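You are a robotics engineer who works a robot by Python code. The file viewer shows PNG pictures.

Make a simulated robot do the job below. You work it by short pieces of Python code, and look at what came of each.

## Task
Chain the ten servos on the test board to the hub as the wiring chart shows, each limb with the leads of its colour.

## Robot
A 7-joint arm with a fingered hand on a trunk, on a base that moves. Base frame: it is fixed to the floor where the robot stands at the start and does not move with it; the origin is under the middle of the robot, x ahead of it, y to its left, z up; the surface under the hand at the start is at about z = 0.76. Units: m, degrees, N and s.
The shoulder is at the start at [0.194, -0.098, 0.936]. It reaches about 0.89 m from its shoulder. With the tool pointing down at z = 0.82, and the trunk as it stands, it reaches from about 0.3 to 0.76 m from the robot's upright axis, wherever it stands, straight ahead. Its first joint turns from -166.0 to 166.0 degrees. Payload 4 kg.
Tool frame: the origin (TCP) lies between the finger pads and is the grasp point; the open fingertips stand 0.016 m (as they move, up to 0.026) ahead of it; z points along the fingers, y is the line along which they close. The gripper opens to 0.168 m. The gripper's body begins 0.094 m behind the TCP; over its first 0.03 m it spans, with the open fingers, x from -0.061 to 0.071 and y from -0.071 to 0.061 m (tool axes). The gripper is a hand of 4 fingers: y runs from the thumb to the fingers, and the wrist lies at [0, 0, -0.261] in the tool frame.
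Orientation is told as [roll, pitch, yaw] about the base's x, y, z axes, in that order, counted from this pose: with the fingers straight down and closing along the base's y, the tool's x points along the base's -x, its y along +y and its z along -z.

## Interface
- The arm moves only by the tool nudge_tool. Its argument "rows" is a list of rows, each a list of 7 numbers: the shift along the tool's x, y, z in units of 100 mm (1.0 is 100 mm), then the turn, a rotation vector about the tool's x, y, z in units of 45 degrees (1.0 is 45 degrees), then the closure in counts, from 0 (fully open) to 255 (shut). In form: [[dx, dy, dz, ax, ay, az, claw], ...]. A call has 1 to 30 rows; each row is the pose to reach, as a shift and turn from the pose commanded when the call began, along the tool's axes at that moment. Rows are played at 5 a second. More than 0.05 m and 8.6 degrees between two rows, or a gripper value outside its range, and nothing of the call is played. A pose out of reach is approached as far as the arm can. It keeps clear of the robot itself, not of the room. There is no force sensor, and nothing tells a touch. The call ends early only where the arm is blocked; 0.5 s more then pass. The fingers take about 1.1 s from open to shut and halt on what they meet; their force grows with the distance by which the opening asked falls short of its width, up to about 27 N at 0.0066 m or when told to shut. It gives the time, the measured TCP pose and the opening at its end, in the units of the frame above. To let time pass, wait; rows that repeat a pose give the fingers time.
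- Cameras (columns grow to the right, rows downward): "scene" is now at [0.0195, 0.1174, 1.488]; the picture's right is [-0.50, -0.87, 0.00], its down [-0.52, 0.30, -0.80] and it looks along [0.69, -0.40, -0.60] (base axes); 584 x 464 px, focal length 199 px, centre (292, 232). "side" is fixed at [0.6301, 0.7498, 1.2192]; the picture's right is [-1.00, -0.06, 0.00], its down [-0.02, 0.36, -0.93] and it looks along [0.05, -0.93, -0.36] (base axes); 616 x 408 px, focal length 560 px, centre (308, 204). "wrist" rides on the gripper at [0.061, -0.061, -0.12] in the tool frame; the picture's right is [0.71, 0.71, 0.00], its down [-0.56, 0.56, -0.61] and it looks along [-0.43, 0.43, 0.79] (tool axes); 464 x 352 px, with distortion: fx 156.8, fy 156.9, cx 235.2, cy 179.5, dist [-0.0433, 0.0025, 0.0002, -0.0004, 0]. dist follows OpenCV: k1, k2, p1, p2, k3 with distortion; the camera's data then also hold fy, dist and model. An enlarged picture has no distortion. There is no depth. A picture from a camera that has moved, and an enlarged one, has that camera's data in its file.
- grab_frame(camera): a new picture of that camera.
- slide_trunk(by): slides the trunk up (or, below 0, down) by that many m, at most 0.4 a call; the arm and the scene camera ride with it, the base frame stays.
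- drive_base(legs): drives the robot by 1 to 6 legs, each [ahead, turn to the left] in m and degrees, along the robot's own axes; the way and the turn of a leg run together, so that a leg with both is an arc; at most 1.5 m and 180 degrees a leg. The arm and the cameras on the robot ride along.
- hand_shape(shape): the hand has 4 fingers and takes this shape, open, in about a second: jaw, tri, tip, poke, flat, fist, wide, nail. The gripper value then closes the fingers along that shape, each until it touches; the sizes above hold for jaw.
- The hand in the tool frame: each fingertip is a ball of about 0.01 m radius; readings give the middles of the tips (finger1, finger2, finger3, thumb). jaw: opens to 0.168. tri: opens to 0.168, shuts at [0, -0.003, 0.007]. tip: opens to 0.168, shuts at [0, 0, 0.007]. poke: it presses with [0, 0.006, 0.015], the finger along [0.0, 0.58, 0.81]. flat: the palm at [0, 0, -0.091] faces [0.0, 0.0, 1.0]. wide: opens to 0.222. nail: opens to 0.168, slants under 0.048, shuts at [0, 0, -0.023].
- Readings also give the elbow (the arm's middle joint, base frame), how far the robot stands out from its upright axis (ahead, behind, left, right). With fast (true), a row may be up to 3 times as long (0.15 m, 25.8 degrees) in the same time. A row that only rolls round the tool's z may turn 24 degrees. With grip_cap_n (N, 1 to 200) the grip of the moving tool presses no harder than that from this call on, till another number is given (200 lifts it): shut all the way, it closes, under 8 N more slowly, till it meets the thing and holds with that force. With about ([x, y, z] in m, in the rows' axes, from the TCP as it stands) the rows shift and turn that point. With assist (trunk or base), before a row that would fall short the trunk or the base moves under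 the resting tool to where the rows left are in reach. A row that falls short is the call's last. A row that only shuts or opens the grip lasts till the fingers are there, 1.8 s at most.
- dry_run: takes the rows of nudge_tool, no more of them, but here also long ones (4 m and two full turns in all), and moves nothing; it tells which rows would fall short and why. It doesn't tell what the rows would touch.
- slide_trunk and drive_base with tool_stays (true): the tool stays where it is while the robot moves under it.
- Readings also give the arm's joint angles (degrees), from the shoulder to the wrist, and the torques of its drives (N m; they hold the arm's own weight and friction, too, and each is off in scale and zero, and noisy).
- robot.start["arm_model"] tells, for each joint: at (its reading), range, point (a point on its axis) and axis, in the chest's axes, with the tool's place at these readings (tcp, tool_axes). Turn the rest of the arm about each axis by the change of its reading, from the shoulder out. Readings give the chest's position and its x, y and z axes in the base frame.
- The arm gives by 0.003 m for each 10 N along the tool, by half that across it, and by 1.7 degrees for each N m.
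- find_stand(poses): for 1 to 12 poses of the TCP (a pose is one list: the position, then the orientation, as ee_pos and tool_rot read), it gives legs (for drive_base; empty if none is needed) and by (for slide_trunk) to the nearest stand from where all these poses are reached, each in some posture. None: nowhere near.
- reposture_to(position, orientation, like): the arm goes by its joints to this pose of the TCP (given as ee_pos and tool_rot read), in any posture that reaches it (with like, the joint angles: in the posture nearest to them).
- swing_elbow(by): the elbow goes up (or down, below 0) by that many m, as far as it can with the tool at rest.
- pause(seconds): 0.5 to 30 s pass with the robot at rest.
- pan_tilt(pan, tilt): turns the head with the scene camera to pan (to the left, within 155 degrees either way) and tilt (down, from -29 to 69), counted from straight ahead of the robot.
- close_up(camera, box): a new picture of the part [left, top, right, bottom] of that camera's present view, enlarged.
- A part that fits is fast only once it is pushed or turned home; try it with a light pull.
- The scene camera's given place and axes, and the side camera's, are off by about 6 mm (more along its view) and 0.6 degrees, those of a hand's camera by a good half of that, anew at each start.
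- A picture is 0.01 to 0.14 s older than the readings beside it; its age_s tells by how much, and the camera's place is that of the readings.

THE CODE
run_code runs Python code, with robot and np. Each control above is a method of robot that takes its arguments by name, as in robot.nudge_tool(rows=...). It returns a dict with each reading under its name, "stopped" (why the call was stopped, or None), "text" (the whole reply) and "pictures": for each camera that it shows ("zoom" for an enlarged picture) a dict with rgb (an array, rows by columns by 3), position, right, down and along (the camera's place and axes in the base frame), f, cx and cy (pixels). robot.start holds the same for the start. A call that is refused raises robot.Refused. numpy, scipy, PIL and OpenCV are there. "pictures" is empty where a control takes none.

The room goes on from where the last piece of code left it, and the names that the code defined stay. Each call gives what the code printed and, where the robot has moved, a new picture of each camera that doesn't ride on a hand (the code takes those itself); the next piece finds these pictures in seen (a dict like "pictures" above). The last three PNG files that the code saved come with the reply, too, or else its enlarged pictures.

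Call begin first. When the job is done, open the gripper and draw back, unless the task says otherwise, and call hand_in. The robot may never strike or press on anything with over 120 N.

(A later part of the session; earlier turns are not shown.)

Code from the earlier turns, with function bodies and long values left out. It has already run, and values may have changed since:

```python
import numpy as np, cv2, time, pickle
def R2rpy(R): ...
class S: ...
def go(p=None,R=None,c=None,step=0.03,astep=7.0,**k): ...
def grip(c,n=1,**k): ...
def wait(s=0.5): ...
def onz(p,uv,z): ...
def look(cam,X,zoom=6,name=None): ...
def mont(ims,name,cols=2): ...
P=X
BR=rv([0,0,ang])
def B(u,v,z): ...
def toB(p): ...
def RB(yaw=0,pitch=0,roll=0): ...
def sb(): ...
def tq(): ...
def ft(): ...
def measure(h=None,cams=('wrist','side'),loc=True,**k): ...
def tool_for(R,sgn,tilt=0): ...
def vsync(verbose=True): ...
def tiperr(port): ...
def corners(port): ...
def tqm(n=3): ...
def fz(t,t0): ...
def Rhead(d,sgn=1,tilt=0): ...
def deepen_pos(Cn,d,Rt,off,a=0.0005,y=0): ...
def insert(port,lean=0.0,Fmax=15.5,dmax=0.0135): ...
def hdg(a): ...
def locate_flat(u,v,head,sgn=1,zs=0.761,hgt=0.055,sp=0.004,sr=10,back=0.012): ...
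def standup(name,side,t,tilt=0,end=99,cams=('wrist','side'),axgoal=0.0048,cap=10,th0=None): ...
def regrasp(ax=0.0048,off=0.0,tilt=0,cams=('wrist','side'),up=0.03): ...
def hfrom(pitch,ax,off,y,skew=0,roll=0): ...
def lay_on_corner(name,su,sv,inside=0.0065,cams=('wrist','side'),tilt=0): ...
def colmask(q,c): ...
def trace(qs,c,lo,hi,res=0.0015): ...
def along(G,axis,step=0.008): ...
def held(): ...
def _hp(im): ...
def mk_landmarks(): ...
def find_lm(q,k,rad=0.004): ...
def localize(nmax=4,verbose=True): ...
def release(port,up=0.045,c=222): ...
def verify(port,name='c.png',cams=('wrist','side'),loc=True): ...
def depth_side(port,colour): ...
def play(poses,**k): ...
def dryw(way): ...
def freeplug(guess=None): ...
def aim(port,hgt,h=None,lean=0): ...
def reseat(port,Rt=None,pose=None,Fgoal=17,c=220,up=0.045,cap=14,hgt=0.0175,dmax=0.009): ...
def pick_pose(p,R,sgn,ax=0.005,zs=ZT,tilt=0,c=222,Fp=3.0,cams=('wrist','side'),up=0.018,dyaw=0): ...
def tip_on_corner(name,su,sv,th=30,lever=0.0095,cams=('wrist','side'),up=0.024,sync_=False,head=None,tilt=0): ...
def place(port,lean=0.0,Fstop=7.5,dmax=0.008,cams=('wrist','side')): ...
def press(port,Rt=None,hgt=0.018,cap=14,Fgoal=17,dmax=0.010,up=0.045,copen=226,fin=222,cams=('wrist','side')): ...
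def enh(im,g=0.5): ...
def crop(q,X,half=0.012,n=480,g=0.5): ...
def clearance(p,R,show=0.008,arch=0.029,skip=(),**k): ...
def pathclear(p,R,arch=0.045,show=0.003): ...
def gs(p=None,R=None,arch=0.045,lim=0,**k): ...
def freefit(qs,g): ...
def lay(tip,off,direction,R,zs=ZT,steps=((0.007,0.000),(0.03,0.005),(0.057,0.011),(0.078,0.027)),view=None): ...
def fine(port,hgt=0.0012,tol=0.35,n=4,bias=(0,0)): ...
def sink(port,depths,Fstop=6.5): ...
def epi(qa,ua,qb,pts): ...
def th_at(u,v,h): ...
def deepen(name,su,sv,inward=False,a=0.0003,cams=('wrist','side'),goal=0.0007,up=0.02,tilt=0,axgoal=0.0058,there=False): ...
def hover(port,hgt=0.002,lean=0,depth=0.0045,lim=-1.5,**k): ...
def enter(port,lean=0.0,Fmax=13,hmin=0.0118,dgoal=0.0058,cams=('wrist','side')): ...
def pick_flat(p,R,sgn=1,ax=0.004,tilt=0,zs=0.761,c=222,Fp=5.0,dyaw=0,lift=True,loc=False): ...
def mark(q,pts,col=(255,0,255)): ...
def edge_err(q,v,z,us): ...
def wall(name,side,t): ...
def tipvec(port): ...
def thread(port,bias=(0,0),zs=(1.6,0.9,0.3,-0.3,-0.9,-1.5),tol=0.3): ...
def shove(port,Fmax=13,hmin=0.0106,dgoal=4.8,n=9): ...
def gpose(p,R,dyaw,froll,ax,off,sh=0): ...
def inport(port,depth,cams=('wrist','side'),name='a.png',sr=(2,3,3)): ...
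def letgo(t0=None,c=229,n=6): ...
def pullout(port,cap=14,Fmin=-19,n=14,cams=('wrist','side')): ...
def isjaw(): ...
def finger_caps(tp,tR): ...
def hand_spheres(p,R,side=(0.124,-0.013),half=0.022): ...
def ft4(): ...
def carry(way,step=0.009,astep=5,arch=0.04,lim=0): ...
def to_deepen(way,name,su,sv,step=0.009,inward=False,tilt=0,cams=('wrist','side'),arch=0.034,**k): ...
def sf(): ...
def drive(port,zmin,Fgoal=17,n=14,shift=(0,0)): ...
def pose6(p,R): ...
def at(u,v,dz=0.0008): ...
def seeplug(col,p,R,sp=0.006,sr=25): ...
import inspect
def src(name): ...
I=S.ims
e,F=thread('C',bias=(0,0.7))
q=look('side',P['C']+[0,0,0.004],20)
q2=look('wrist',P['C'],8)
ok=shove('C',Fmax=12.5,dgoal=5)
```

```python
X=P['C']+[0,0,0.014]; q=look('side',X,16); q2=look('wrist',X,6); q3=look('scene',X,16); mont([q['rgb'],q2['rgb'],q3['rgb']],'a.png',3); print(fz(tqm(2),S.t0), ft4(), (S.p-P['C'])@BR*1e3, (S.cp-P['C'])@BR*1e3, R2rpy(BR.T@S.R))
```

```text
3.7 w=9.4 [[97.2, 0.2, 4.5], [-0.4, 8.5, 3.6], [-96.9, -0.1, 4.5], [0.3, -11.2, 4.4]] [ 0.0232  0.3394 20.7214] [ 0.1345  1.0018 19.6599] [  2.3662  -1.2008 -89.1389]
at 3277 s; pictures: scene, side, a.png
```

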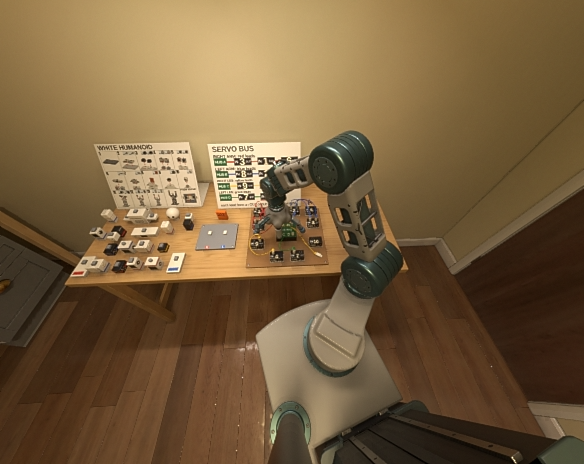

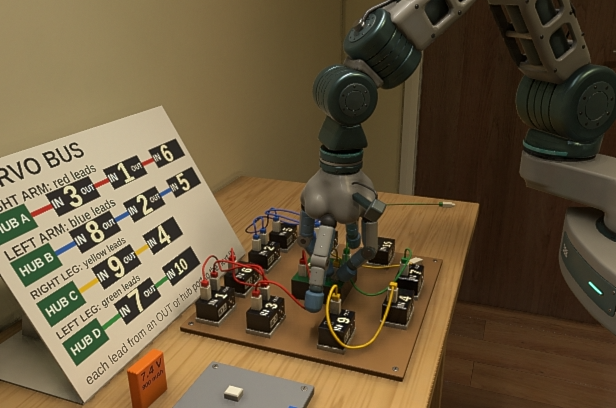

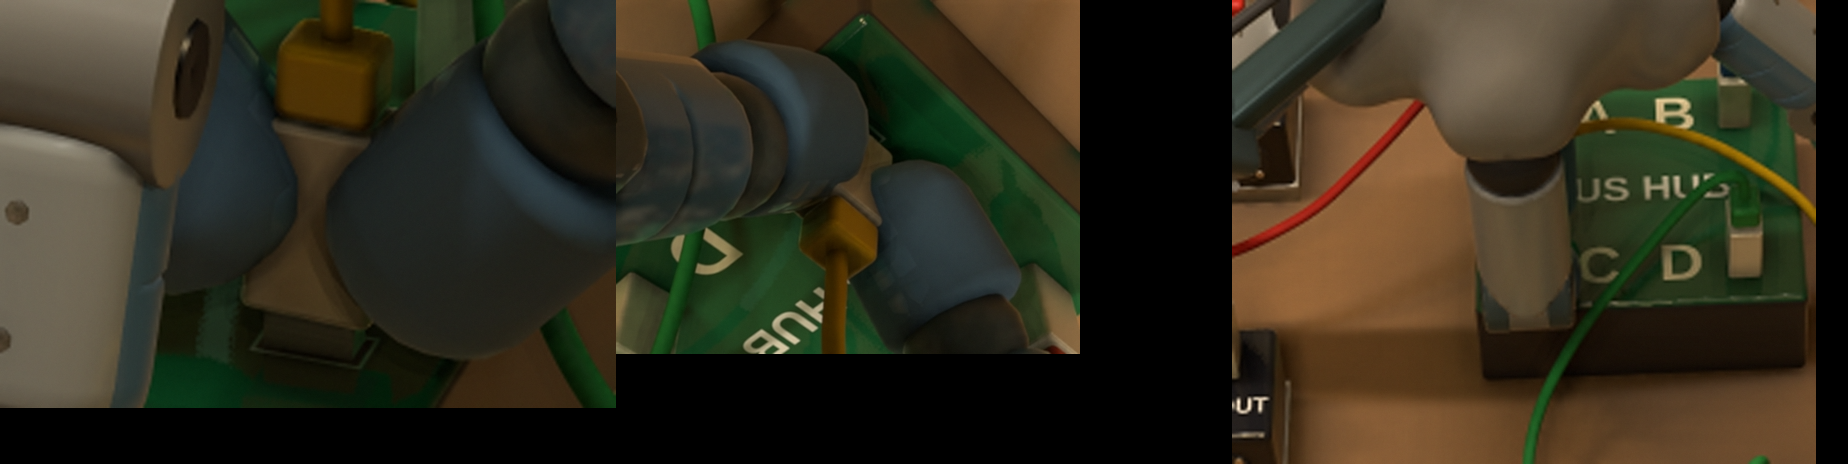

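```python
go(S.cp+BR@[0,0.0013,0],step=0.0007); wait(0.5); print(ft()); localize(verbose=False)
measure(loc=False,extra=corners('C'),sp=(0.001,0.0008,0.001),sr=(2,5,2)); tiperr('C'); I=S.ims
p0=S.cp.copy()
for i in (1,2,3,4):
    go(p0-[0,0,0.001*i],step=0.001); F=fz(tqm(1),S.t0); localize(verbose=False); print(i,F,((S.p-P['C'])@BR*1e3).round(1),ft())
    if F>11.5: break
h=S.h; measure((h[0]-h[1][:,0]*0.0005,h[1]),loc=False,extra=corners('C'),sp=(0.0015,0.0008,0.0012),sr=(2,5,2)); tiperr('C'); mont(I+S.ims,'a.png',4)
```

```text
w=9.4 f2=[-0.4  8.5  3.6] th=[  0.3 -11.2   4.4] side=[97.2  4.5] z=0.8233 tq=[-15.93, -3.9]
{'pitch': 85.7, 'ax': -0.0005, 'off': 0.0008, 'y': -0.0009} skew -1.3 roll 0.8 [0.4, 0.33] [(0.0, 0.2, -0.1), (0.0, 0.0, -0.1)]
  C: tip du -0.48 dv 2.03 dz -2.33 mm; tilt about u 2.9 v -1.1 yaw 0.3
1 4.9 [-0.3  2.9 20.3] w=9.4 f2=[-0.4  8.5  3.6] th=[  0.3 -11.2   4.4] side=[97.2  4.5] z=0.8235 tq=[-15.28, -3.87]
2 4.9 [-0.3  2.9 20.2] w=9.4 f2=[-0.4  8.5  3.6] th=[  0.3 -11.2   4.4] side=[97.2  4.5] z=0.8235 tq=[-15.03, -3.65]
3 6.4 [ 0.3  3.1 19.7] w=9.5 f2=[-0.4  8.5  3.6] th=[  0.3 -11.2   4.4] side=[97.2  4.5] z=0.8229 tq=[-13.9, -3.51]
4 8.4 [ 0.1  3.6 18.6] w=10.2 f2=[-0.4  8.5  3.6] th=[  0.3 -11.2   4.4] side=[97.2  4.5] z=0.8218 tq=[-13.31, -2.88]
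{'pitch': 92.5, 'ax': -0.0019, 'off': 0.0009, 'y': -0.0009} skew -1.3 roll -0.1 [0.44, 0.35] [(0.0, 0.1, -0.1), (0.0, 0.1, -0.4)]
  C: tip du -0.14 dv 1.52 dz -2.87 mm; tilt about u -3.9 v -1.3 yaw 1.0
at 3282 s; pictures: scene, side, a.png
```

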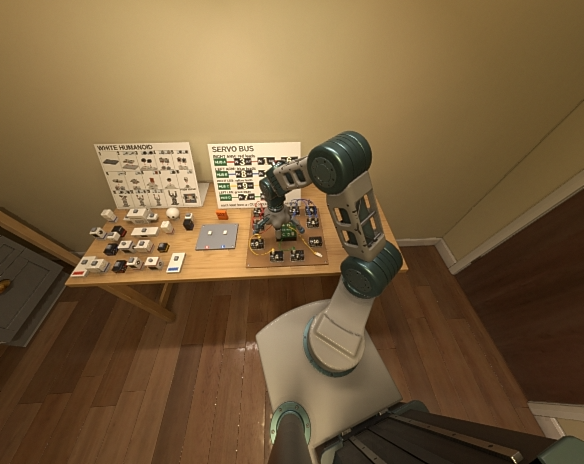

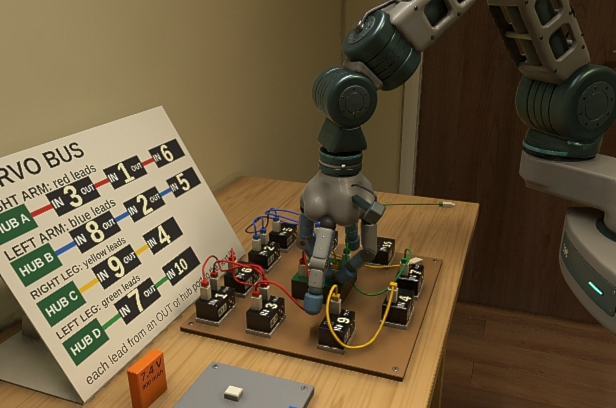

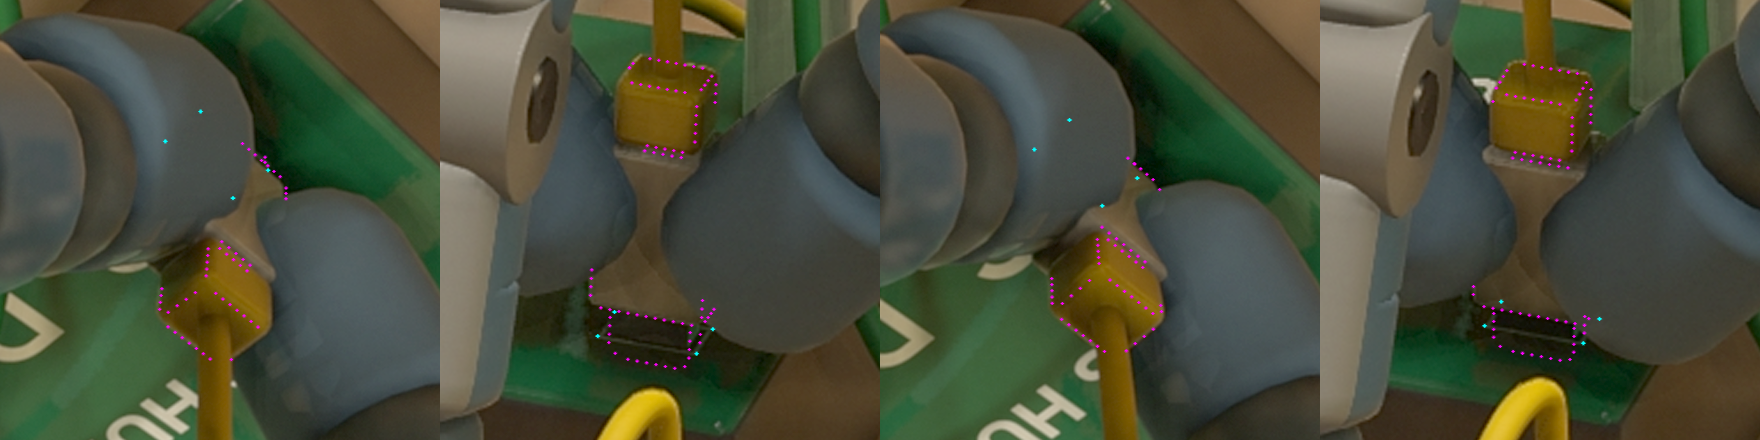

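```python
go(S.cp+BR@[0,-0.0014,0],step=0.0007); wait(0.5); F=fz(tqm(1),S.t0); localize(verbose=False); print(F,((S.p-P['C'])@BR*1e3).round(1),ft())
if F<9.5:
    go(S.cp-[0,0,0.001],step=0.001); wait(0.5); F=fz(tqm(1),S.t0); localize(verbose=False); print(F,((S.p-P['C'])@BR*1e3).round(1),ft())
measure(loc=False,extra=corners('C'),sp=(0.0015,0.0008,0.0012),sr=(2,5,2)); tiperr('C'); mont(S.ims,'a.png',4)
```

```text
9.1 [ 0.   3.2 18.6] w=10.2 f2=[-0.4  8.5  3.6] th=[  0.3 -11.2   4.4] side=[97.2  4.5] z=0.8218 tq=[-13.28, -2.85]
9.2 [ 0.4  2.6 18.2] w=10.3 f2=[-0.4  8.5  3.6] th=[  0.3 -11.2   4.4] side=[97.2  4.5] z=0.8214 tq=[-13.34, -2.84]
{'pitch': 89.4, 'ax': -0.0022, 'off': 0.0008, 'y': -0.0011} skew -2.2 roll -1.0 [0.43, 0.34] [(0.0, 0.1, -0.4), (0.3, 0.9, -3.1)]
  C: tip du -0.50 dv 1.45 dz -3.09 mm; tilt about u -0.6 v -0.2 yaw 2.0
at 3286 s; pictures: scene, side, a.png
```

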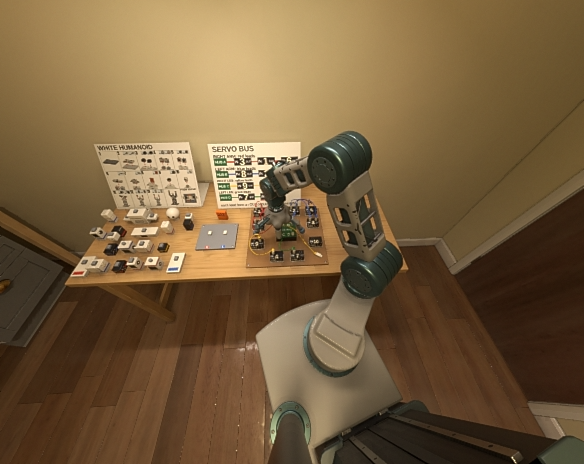

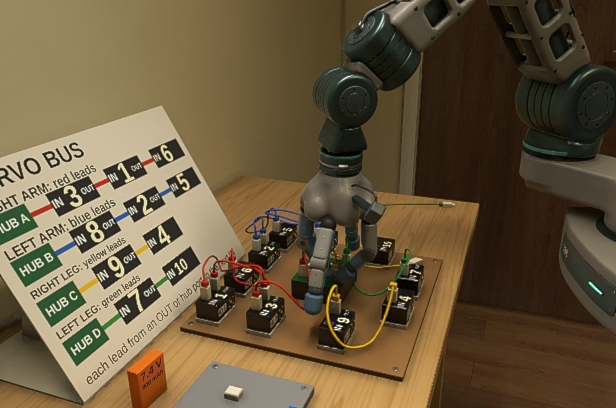

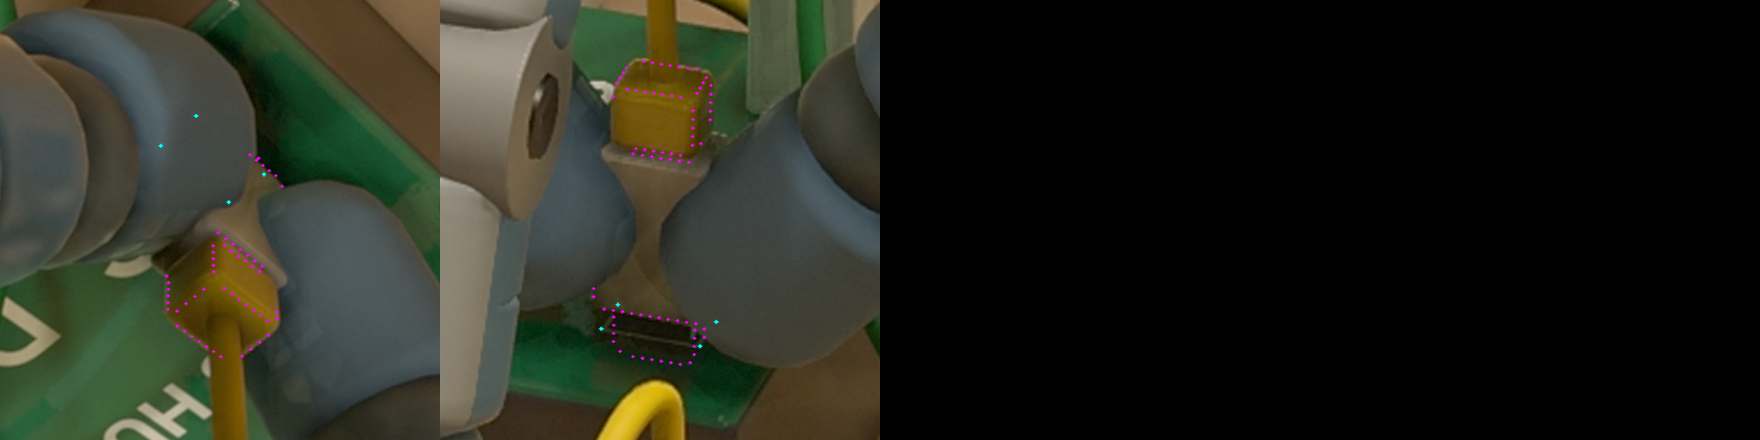

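```python
letgo(c=229); localize(verbose=False); print(((S.p-P['C'])@BR*1e3).round(1))
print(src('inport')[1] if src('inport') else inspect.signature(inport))
inport('C',0.003)
```

```text
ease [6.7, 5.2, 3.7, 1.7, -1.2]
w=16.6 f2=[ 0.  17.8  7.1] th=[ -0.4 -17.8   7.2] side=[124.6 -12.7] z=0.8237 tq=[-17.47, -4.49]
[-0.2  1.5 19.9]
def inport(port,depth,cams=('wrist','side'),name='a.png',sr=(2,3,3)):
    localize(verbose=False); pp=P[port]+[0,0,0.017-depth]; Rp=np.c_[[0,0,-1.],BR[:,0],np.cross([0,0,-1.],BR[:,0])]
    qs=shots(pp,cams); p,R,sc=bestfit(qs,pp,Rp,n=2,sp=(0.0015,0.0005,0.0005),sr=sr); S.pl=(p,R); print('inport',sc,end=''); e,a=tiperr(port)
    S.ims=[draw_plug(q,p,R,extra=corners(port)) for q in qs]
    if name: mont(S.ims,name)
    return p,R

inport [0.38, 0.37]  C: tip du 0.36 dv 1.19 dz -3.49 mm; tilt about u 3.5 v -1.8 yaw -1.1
at 3292 s; pictures: scene, side, a.png
```

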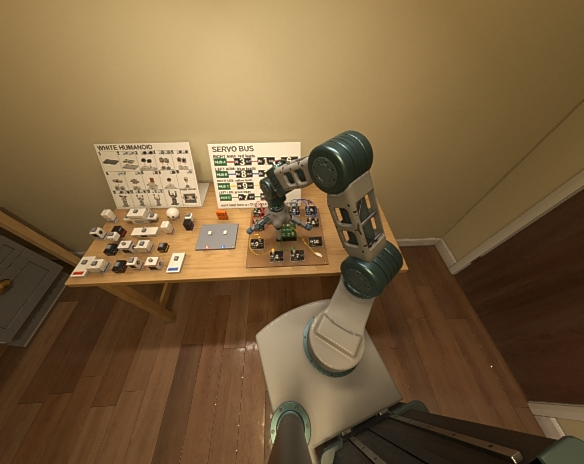

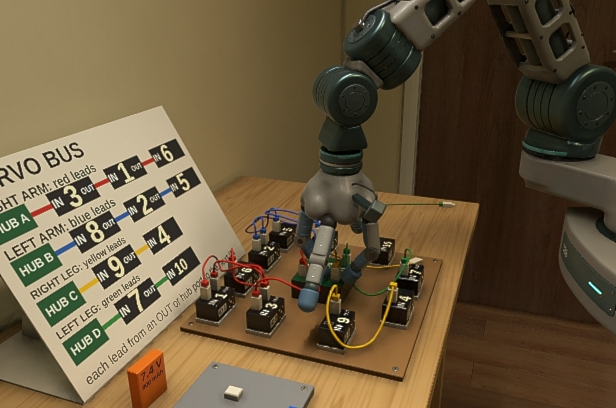

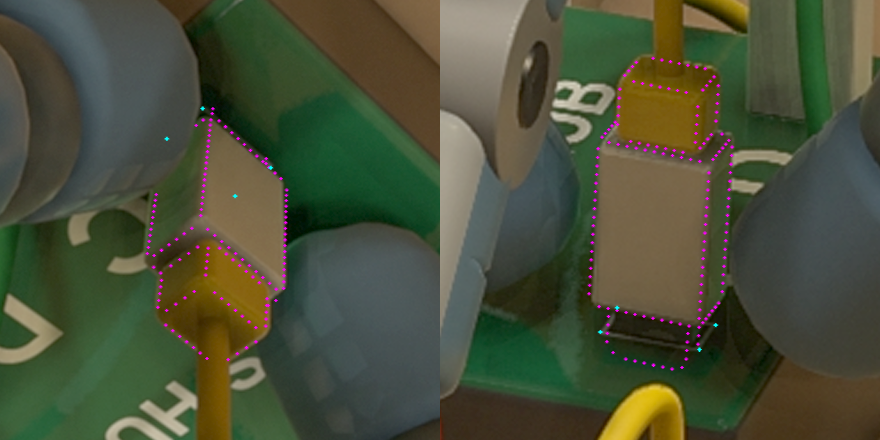

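```python
print(press('C',RB(-90),hgt=0.0185,dmax=0.012,copen=229,duv=(0,0.0007)))
X=B(-0.115,-0.13,0.773); mont(S.ims+[look('scene',X,6)['rgb']],'c.png',3)
```

```text
w=9.3 f2=[ 0.1 12.5  5.6] th=[  0.5 -13.4   5.8] side=[114.3  -4.2] z=0.8272 tq=[-18.62, -4.72]
press [(6.5, 0.5), (8.1, 0.5), (8.6, 0.5), (11.2, 0.8), (13.7, 2.0), (10.8, 2.7), (11.5, 4.4), (13.8, 4.8), (13.4, 3.5), (14.9, 3.8), (18.8, 5.4)]
verify [0.4, 0.43]  C: tip du -0.26 dv 1.07 dz -7.05 mm; tilt about u 0.6 v 0.9 yaw -1.9
True
at 3313 s; pictures: scene, side, c.png
```

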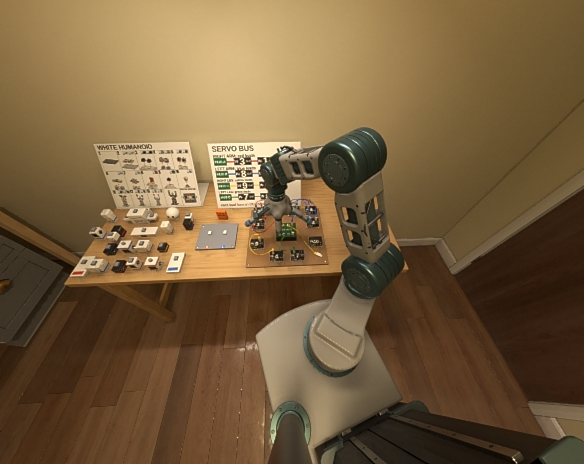

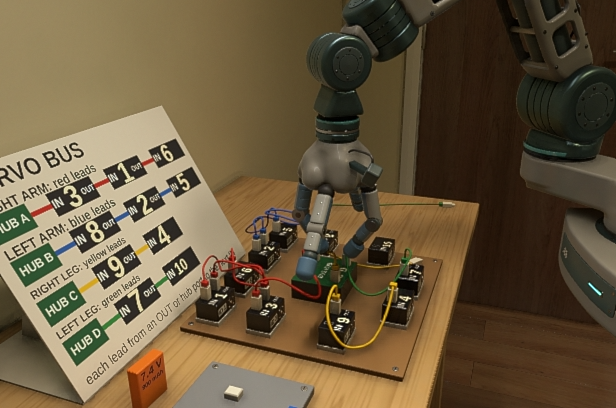

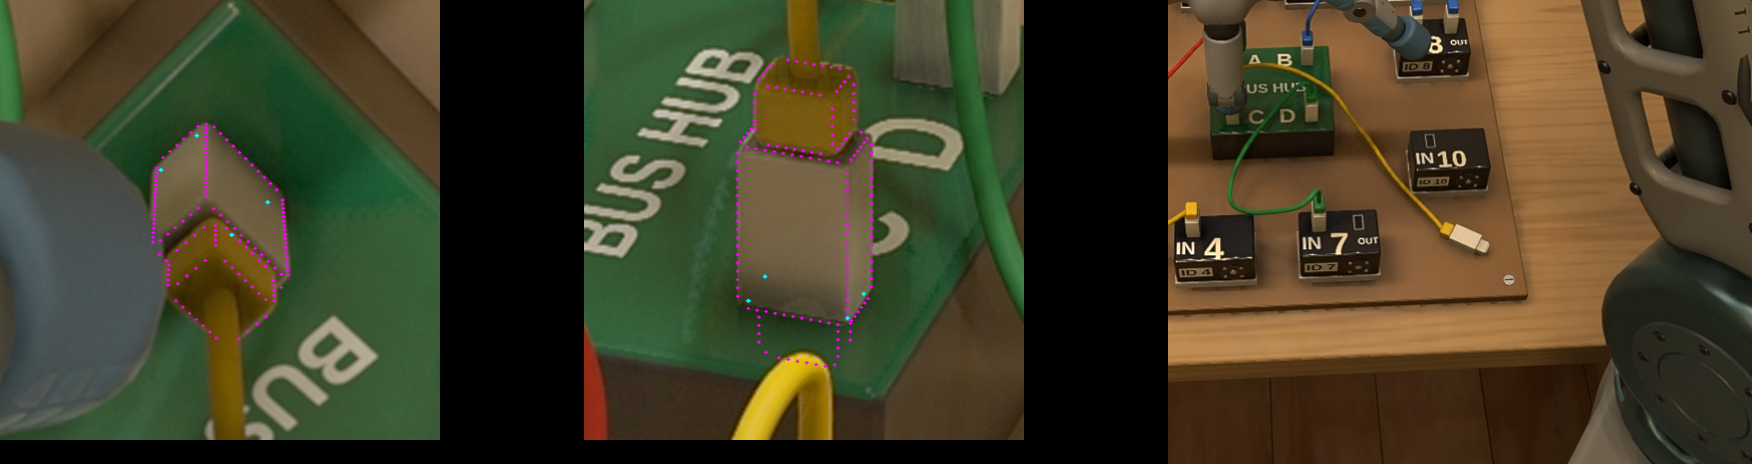

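```python
go(B(-0.03,0.025,0.93),step=0.008); go(B(-0.12,-0.12,0.93),RB(-20),step=0.015,astep=8); go(B(-0.12,-0.12,0.90),RB(58),step=0.015,astep=8); sb()
q=look('scene',B(-0.115,-0.13,0.773),6); q2=look('wrist',B(-0.115,-0.13,0.773),3); mont([q['rgb'],q2['rgb']],'b.png',2); qs=[q,q2]
```

```text
t 3320.6 B [-0.1188 -0.12    0.8994] cmdB [-0.12 -0.12  0.9 ] rotB [ 0.3  0.  58.3] w 0.0209 q [71.5, -82.0, -1.8, 131.2, -0.3, 50.7, -120.4]
at 3321 s; pictures: scene, side, b.png
```

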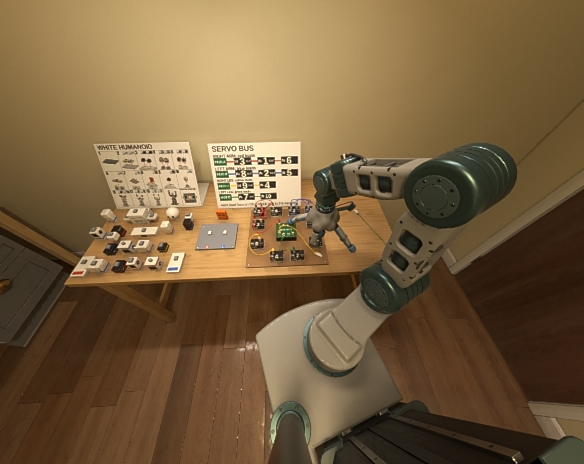

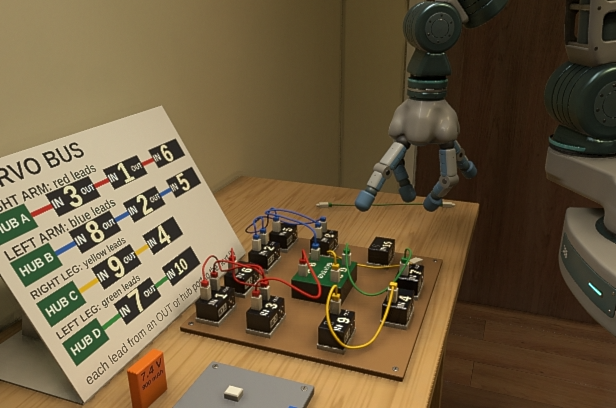

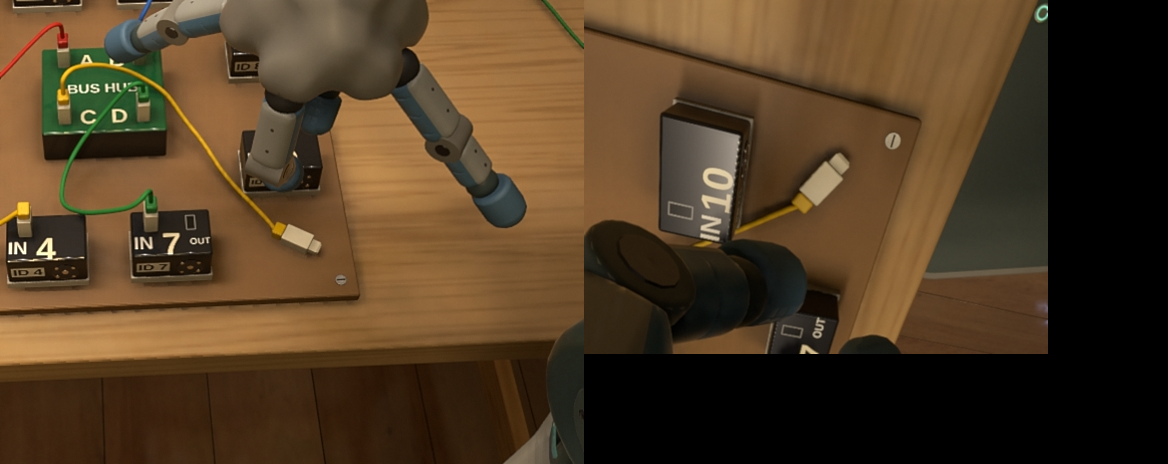

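```python
a=toB(onz(qs[1],(798-584,207),0.773)); b=toB(onz(qs[1],(843-584,156),0.773)); hd=np.degrees(np.arctan2(*(b-a)[[1,0]])); print(a,b,hd)
c=b+(a-b)/np.linalg.norm(a-b)*0.017
p,R=locate_flat(c[0],c[1],hd,1,0.769,hgt=0.075)
print(toB(p),R@np.eye(3))
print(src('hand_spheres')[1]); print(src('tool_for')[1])
```

```text
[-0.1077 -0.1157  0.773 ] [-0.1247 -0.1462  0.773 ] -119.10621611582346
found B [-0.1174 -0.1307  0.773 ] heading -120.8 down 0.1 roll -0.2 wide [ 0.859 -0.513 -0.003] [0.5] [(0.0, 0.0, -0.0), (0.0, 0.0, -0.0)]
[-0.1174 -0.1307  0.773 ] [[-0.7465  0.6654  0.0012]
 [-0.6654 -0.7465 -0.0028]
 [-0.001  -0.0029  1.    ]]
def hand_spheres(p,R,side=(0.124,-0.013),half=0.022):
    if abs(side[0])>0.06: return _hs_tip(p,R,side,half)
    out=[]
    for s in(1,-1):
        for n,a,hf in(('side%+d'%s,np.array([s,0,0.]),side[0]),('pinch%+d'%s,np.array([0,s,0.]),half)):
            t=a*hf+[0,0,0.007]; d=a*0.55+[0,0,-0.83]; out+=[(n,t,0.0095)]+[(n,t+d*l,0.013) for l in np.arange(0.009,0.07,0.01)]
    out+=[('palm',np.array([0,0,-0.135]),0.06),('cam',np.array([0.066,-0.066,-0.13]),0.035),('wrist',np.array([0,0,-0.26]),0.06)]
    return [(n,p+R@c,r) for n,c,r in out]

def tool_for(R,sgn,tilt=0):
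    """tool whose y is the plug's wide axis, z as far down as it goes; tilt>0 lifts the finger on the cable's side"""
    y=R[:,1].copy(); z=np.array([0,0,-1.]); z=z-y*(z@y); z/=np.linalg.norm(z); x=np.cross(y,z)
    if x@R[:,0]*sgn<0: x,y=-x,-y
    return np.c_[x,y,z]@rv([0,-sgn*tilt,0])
at 3322 s; pictures: scene, side, a.png
```

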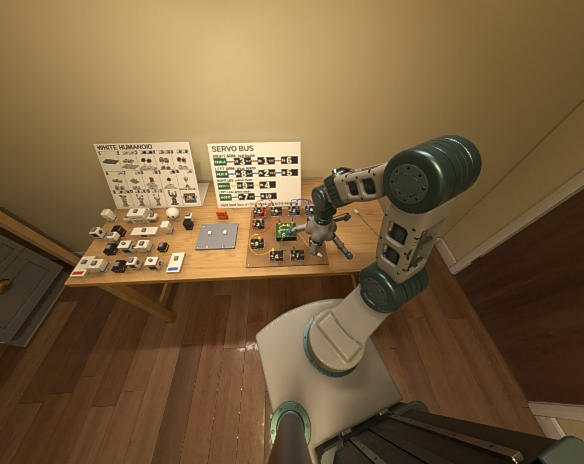

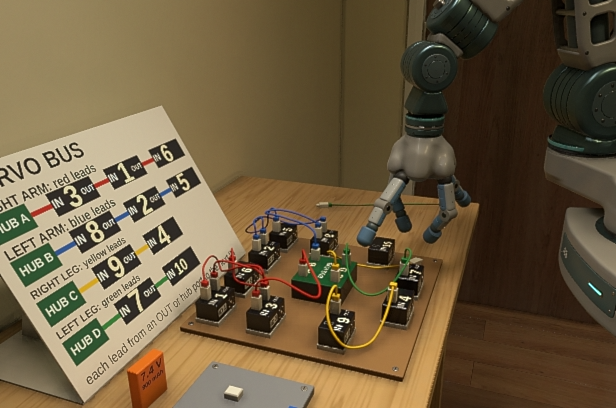

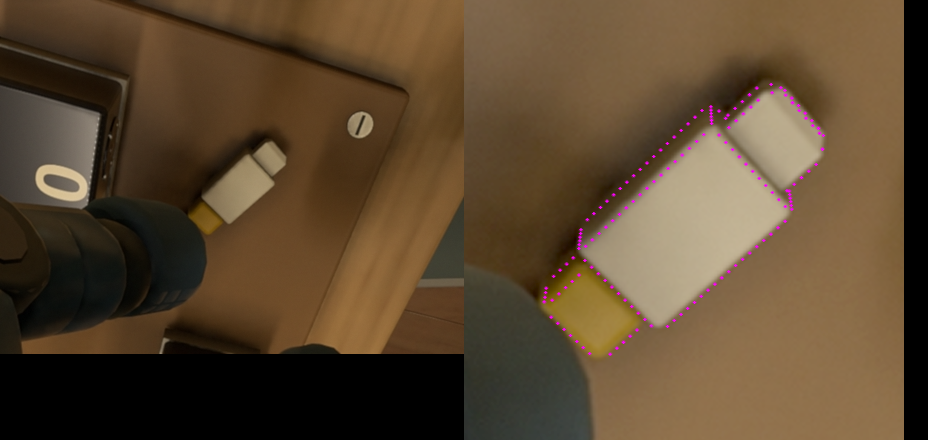

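```python
Rt=tool_for(R,1); f=np.array(S.r['fingertips']); th=f[3]; print(ft())
def slide_top(p,Rt,mv,k=3,top=0.0037,F0=2.0):
    tp=np.array(S.r['fingertips'])[k]; g=p+[0,0,top+0.0095]-Rt@tp; half=abs(tp[1])
    for gg in (g,g+mv): print(clearance(gg-[0,0,0.002],Rt,side=(0.124,-0.012),half=half,show=0.005))
    go(g+[0,0,0.02],Rt,step=0.005); go(g+[0,0,0.004],step=0.004); wait(0.5); vsync(False); go(g+[0,0,0.002],step=0.002); wait(0.5); t0=tqm(2); log=[]
    for i in range(6):
        go(S.cp-[0,0,0.001],step=0.001); F=fz(tqm(1),t0); log.append(F)
        if F>F0 and i>=1: break
    print(log); go(S.cp+mv,step=0.0015); wait(0.5); go(S.cp+[0,0,0.004],step=0.001); go(S.cp+[0,0,0.03],step=0.005)
slide_top(p+R[:,0]*-0.001,Rt,BR@[-0.015,-0.008,0])
p,R=locate_flat(-0.131,-0.138,-120,1,0.769,hgt=0.075,sp=0.006,sr=14)
```

```text
w=27.4 f2=[ 0.6 23.9  6.7] th=[ -0.8 -24.1   7.5] side=[123.8 -12.6] z=0.8444 tq=[-11.52, -3.87]
{}
{'side-1/plug_i7': 0.6}
[3.3, 4.2]
found B [-0.118  -0.1333  0.773 ] heading -134.8 down 0.0 roll 0.1 wide [ 0.71  -0.704  0.002] [0.34] [(0.0, 0.0, -0.0), (0.0, 0.0, -0.0)]
at 3337 s; pictures: scene, side, a.png
```

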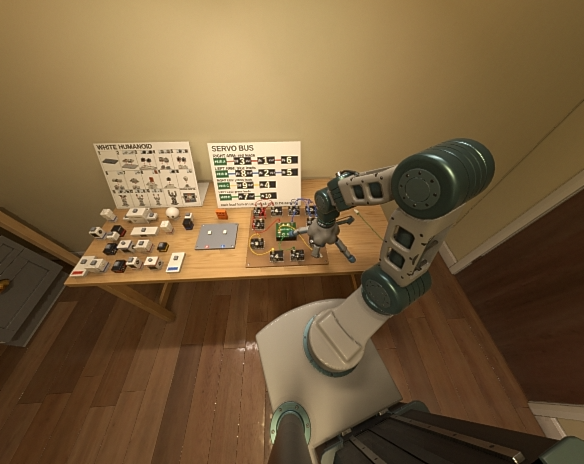

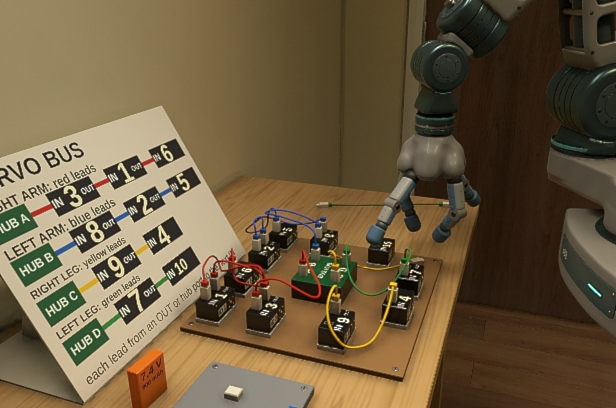

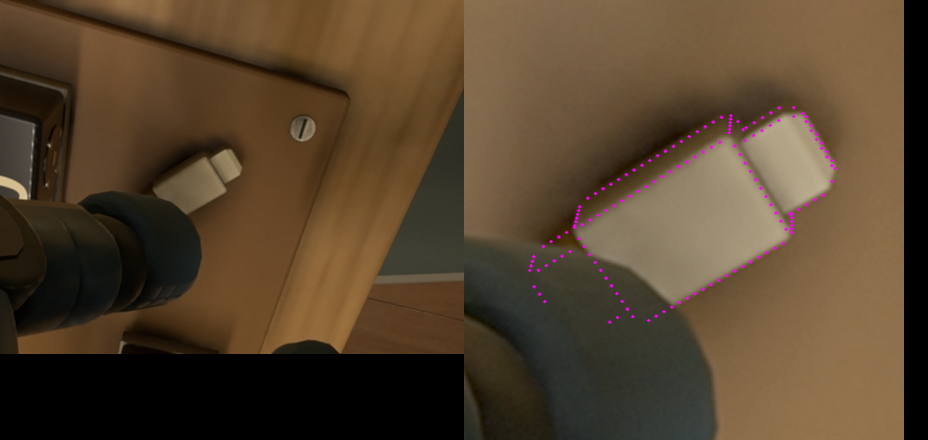

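```python
pc=toB(p); ax_=BR.T@R[:,0]; print(pc,ax_)
def dplug(X):
    d=X[:2]-pc[:2]; a=d@ax_[:2]; l=d@np.array([-ax_[1],ax_[0]])
    return min(np.hypot(max(abs(a)-0.010,0),max(abs(l)-0.0055,0)),np.hypot(max(abs(a+0.013)-0.004,0),max(abs(l)-0.0035,0)))
best=[]
for yaw in (-40,-30,-20,-15,-10,-5):
  for u in np.arange(-0.108,-0.09,0.002):
    for v in np.arange(-0.155,-0.125,0.004):
        Rt=RB(yaw); g=B(u,v,0.769+0.018); tips=[toB(g+Rt@[0,s*0.011,0.007]) for s in(1,-1)]
        d=[dplug(t)-0.0095 for t in tips]
        if min(d)<0.0005 or min(d)>0.004: continue
        c=clearance(g,Rt,side=(0.112,-0.003),half=0.011,show=0.02); c={k:x for k,x in c.items() if not(k.startswith('pinch') and ('board' in k or 'table' in k))}
        k=min(c,key=c.get); best.append((c[k],yaw,round(u,3),round(v,3),k,np.round(d,4)))
best.sort(key=lambda x:-x[0])
for b in best[:25]: print(b)
```

```text
[-0.118  -0.1333  0.773 ] [-0.7043 -0.7099 -0.0001]
(11.2, -10, np.float64(-0.108), np.float64(-0.155), 'side-1/board', array([0.0011, 0.0148]))
(10.5, -5, np.float64(-0.106), np.float64(-0.155), 'side-1/board', array([0.0018, 0.0164]))
(10.0, -5, np.float64(-0.104), np.float64(-0.155), 'pinch+1/s10', array([0.0032, 0.0176]))
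(9.7, -10, np.float64(-0.106), np.float64(-0.155), 'pinch+1/s10', array([0.0025, 0.0158]))
(9.4, -15, np.float64(-0.108), np.float64(-0.155), 'pinch+1/s10', array([0.0019, 0.0142]))
(8.0, -5, np.float64(-0.102), np.float64(-0.151), 'pinch+1/s10', array([0.0018, 0.0159]))
(7.7, -10, np.float64(-0.104), np.float64(-0.155), 'pinch+1/s10', array([0.004 , 0.0169]))
(7.7, -10, np.float64(-0.104), np.float64(-0.151), 'pinch+1/s10', array([0.0011, 0.0137]))
(7.4, -15, np.float64(-0.106), np.float64(-0.155), 'pinch+1/s10', array([0.0033, 0.0151]))
(7.4, -15, np.float64(-0.106), np.float64(-0.151), 'pinch+1/s10', array([0.0005, 0.0118]))
(7.2, -20, np.float64(-0.108), np.float64(-0.155), 'pinch+1/s10', array([0.0028, 0.0135]))
(6.1, -5, np.float64(-0.1), np.float64(-0.151), 'pinch+1/s10', array([0.0032, 0.0173]))
(5.7, -10, np.float64(-0.102), np.float64(-0.151), 'pinch+1/s10', array([0.0026, 0.0151]))
(5.4, -15, np.float64(-0.104), np.float64(-0.151), 'pinch+1/s10', array([0.0019, 0.013 ]))
(5.2, -20, np.float64(-0.106), np.float64(-0.151), 'pinch+1/s10', array([0.0014, 0.011 ]))
(5.2, -5, np.float64(-0.1), np.float64(-0.147), 'side-1/s8', array([0.0005, 0.0145]))
(3.7, -10, np.float64(-0.1), np.float64(-0.151), 'pinch+1/s10', array([0.004 , 0.0165]))
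(3.7, -10, np.float64(-0.1), np.float64(-0.147), 'pinch+1/s10', array([0.0014, 0.0137]))
(3.4, -15, np.float64(-0.102), np.float64(-0.151), 'pinch+1/s10', array([0.0034, 0.0143]))
(3.4, -15, np.float64(-0.102), np.float64(-0.147), 'pinch+1/s10', array([0.0006, 0.0115]))
(3.3, -5, np.float64(-0.098), np.float64(-0.147), 'side-1/s8', array([0.0022, 0.0159]))
(3.2, -20, np.float64(-0.104), np.float64(-0.151), 'pinch+1/s10', array([0.0028, 0.0122]))
(2.9, -30, np.float64(-0.108), np.float64(-0.151), 'pinch+1/s10', array([0.0018, 0.0084]))
(2.5, -5, np.float64(-0.098), np.float64(-0.143), 'side-1/s8', array([0.0007, 0.0131]))
(2.5, -5, np.float64(-0.098), np.float64(-0.127), 'side-1/s8', array([0.0006, 0.0018]))
at 3337 s; pictures: none, as the robot has not moved
```

```python
go(B(-0.12,-0.14,0.885),step=0.008); go(B(-0.10,-0.149,0.885),RB(-10),step=0.01,astep=8); grip(240,grip_cap_n=2); wait(0.5); print(ft4()); vsync(False)
f=np.array(S.r['fingertips']); g=B(-0.0995,-0.1495,0.769+0.0185)
print(clearance(g,RB(-10),side=(f[0,0],f[0,2]),half=f[1,1],show=0.008), clearance(g+BR@[-0.019,-0.005,0],RB(-10),side=(f[0,0],f[0,2]),half=f[1,1],show=0.008))
print([ (toB(g+RB(-10)@f[k]).round(4), round(dplug(toB(g+RB(-10)@f[k]))-0.0095,4)) for k in (1,3)])
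```

```text
w=12.1 [[120.4, 0.3, -9.4], [-0.1, 12.2, 5.6], [-119.9, -0.1, -9.0], [-0.2, -14.4, 6.2]]
{'pinch+1/s10': 3.1, 'pinch+1/board': 2.0, 'pinch-1/board': 2.0} {'pinch+1/board': 2.0, 'pinch-1/board': 2.0}
[(array([-0.0973, -0.1375,  0.7819]), np.float64(0.0028)), (array([-0.1018, -0.1637,  0.7813]), np.float64(0.0179))]
at 3343 s; pictures: scene, side, 8662_zoom.png, 8663_zoom.png, 8664_zoom.png
```

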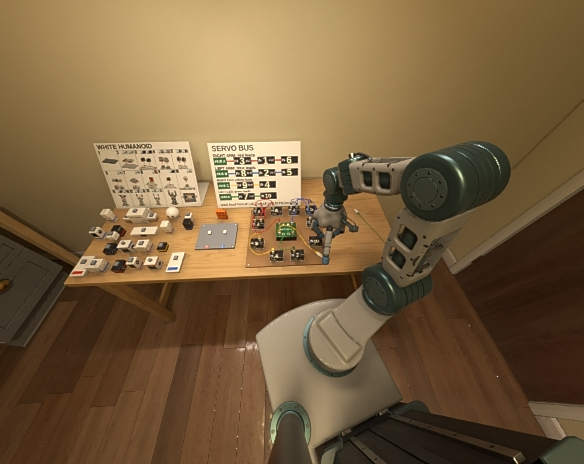

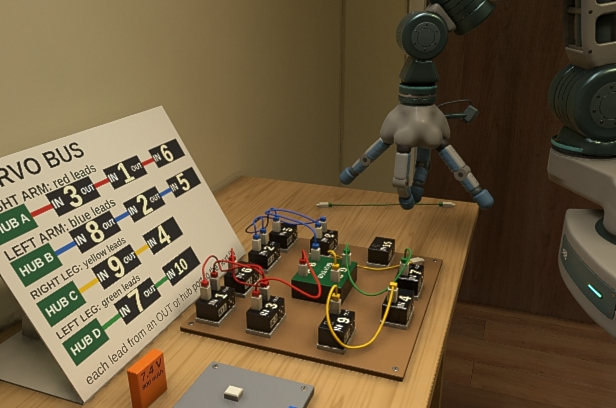

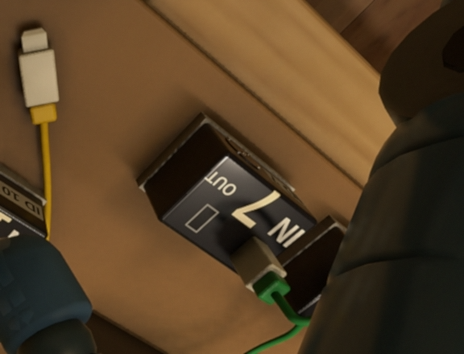

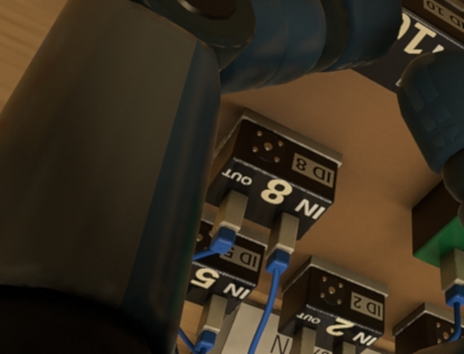

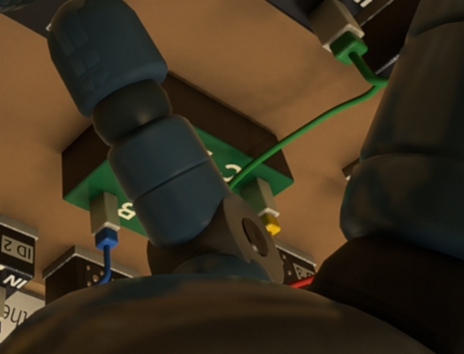

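```python
go(g+[0,0,0.025],step=0.006); wait(0.5); vsync(False); t0=tqm(1); go(g-[0,0,0.0005],step=0.003); wait(0.5); print(fz(tqm(1),t0)); q1=look('wrist',p,2.5)
go(S.cp+BR@[-0.019,-0.004,0],step=0.0015); wait(0.5); q2=look('wrist',p,2.5)
go(S.cp+BR@[0.004,0,0.001],step=0.002); go(S.cp+[0,0,0.035],step=0.005); wait(0.5); q3=look('wrist',p,2.5); mont([q1['rgb'],q2['rgb'],q3['rgb']],'a.png',3)
```

```text
-2.2
at 3357 s; pictures: scene, side, a.png
```

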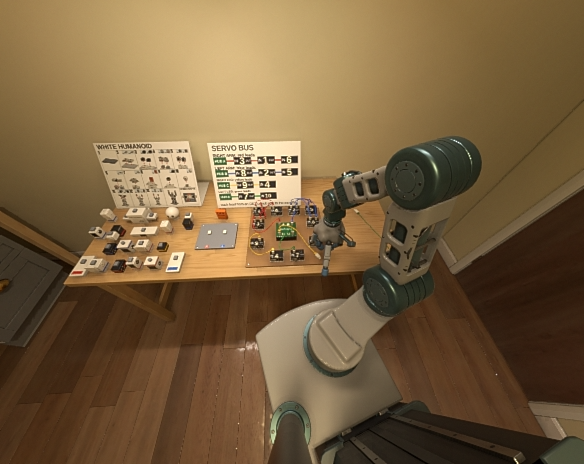

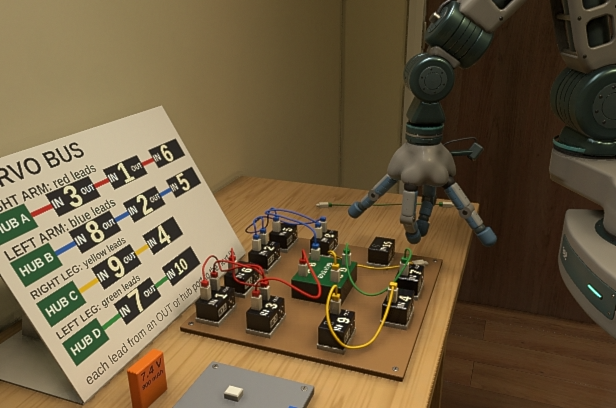

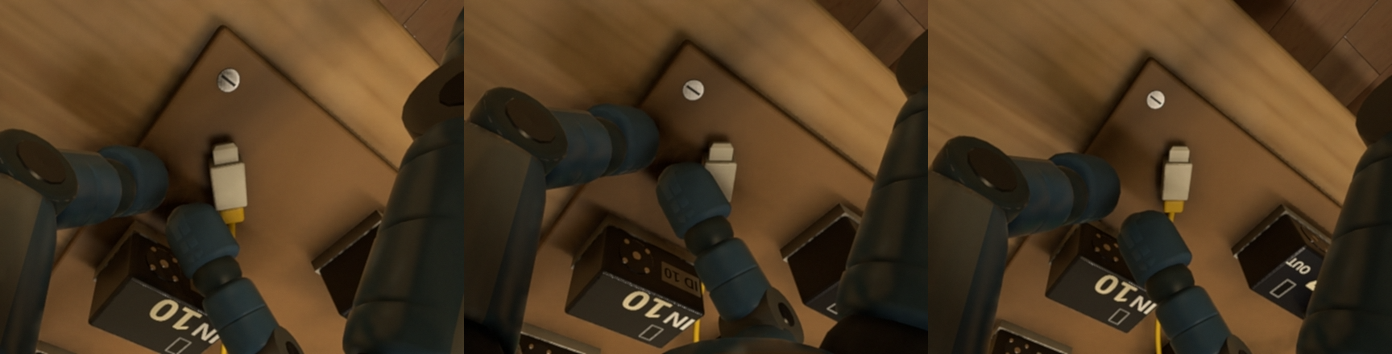

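```python
def fit_here(uvrear,uvtip,q,zs=0.769):
    a=onz(q,uvrear,zs+0.004); b=onz(q,uvtip,zs+0.004); d=(b-a)/np.linalg.norm(b-a); c=b-d*0.017
    return toB(c),np.degrees(np.arctan2(*(BR.T@d)[[1,0]]))
c,hd=fit_here((1173-928,211),(1180-928,148),q3); print(c,hd)
for dy in (-8,-4,0,4,8,12):
    pp=c[:2]-0.004*np.array([np.cos(np.radians(hd)),np.sin(np.radians(hd))])
    print(dy,{k:x for k,x in clearance(B(pp[0],pp[1],0.7865),RB(hd+180+dy),side=(0.124,-0.012),half=0.02,show=0.008).items() if 'board' not in k})
```

```text
[-0.1239 -0.1261  0.773 ] -145.42410112538388
-8 {'pinch+1/s7': 6.7}
-4 {'pinch+1/s7': 8.0, 'side-1/shub': 5.3}
0 {'side-1/shub': -2.0}
4 {'pinch-1/s10': 5.7, 'side-1/shub': -9.0, 'side-1/plug_D': 4.7}
8 {'pinch-1/s10': 3.5, 'side-1/shub': -10.9, 'side-1/plug_D': -1.6}
12 {'pinch-1/s10': 1.7, 'side-1/shub': -10.9, 'side-1/plug_D': -4.8}
at 3357 s; pictures: none, as the robot has not moved
```

```python
go(S.cp+[0,0,0.03],step=0.008); grip(222,grip_cap_n=3); go(B(-0.12,-0.125,0.86),RB(30),step=0.01,astep=6)
p,R=locate_flat(c[0],c[1],hd,1,0.769,hgt=0.07)
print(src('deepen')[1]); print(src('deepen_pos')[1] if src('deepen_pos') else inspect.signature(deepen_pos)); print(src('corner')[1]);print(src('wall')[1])
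```

```text
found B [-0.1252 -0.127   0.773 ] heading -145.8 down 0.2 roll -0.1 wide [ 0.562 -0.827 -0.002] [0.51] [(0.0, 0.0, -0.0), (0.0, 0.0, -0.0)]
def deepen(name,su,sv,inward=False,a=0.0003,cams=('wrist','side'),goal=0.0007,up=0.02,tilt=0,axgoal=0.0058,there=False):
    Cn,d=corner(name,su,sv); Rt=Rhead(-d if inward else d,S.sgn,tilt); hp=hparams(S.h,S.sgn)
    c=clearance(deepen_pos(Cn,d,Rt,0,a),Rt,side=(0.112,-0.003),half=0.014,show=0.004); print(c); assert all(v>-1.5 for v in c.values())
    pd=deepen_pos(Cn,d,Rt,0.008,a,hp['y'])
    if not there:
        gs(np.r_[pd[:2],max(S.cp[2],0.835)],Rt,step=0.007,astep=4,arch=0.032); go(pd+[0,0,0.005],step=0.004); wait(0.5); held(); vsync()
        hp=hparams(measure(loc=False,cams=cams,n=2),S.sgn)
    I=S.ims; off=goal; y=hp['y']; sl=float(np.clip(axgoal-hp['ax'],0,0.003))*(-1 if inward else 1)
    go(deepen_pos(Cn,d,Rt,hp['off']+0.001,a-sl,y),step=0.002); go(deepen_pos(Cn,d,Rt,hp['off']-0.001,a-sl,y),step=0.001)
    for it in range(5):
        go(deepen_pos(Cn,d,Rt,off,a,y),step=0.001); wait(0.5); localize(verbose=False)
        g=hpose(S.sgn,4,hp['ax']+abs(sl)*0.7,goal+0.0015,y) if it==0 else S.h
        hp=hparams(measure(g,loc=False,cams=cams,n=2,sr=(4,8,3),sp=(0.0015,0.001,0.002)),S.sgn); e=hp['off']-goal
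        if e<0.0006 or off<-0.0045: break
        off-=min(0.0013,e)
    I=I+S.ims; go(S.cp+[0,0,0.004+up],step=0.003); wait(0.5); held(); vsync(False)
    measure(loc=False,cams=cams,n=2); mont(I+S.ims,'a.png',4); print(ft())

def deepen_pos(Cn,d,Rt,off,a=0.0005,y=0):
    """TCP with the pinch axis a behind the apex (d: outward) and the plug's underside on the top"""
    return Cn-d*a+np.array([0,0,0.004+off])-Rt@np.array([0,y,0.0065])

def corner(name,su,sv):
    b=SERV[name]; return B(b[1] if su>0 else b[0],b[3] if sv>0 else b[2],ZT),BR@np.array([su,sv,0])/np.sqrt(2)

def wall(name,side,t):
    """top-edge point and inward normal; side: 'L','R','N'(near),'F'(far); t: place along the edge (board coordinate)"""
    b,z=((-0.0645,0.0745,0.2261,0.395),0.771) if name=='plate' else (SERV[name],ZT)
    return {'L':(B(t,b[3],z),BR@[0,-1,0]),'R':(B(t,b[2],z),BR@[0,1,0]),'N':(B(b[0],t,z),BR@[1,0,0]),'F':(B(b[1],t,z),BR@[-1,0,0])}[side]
at 3362 s; pictures: scene, side, a.png
```

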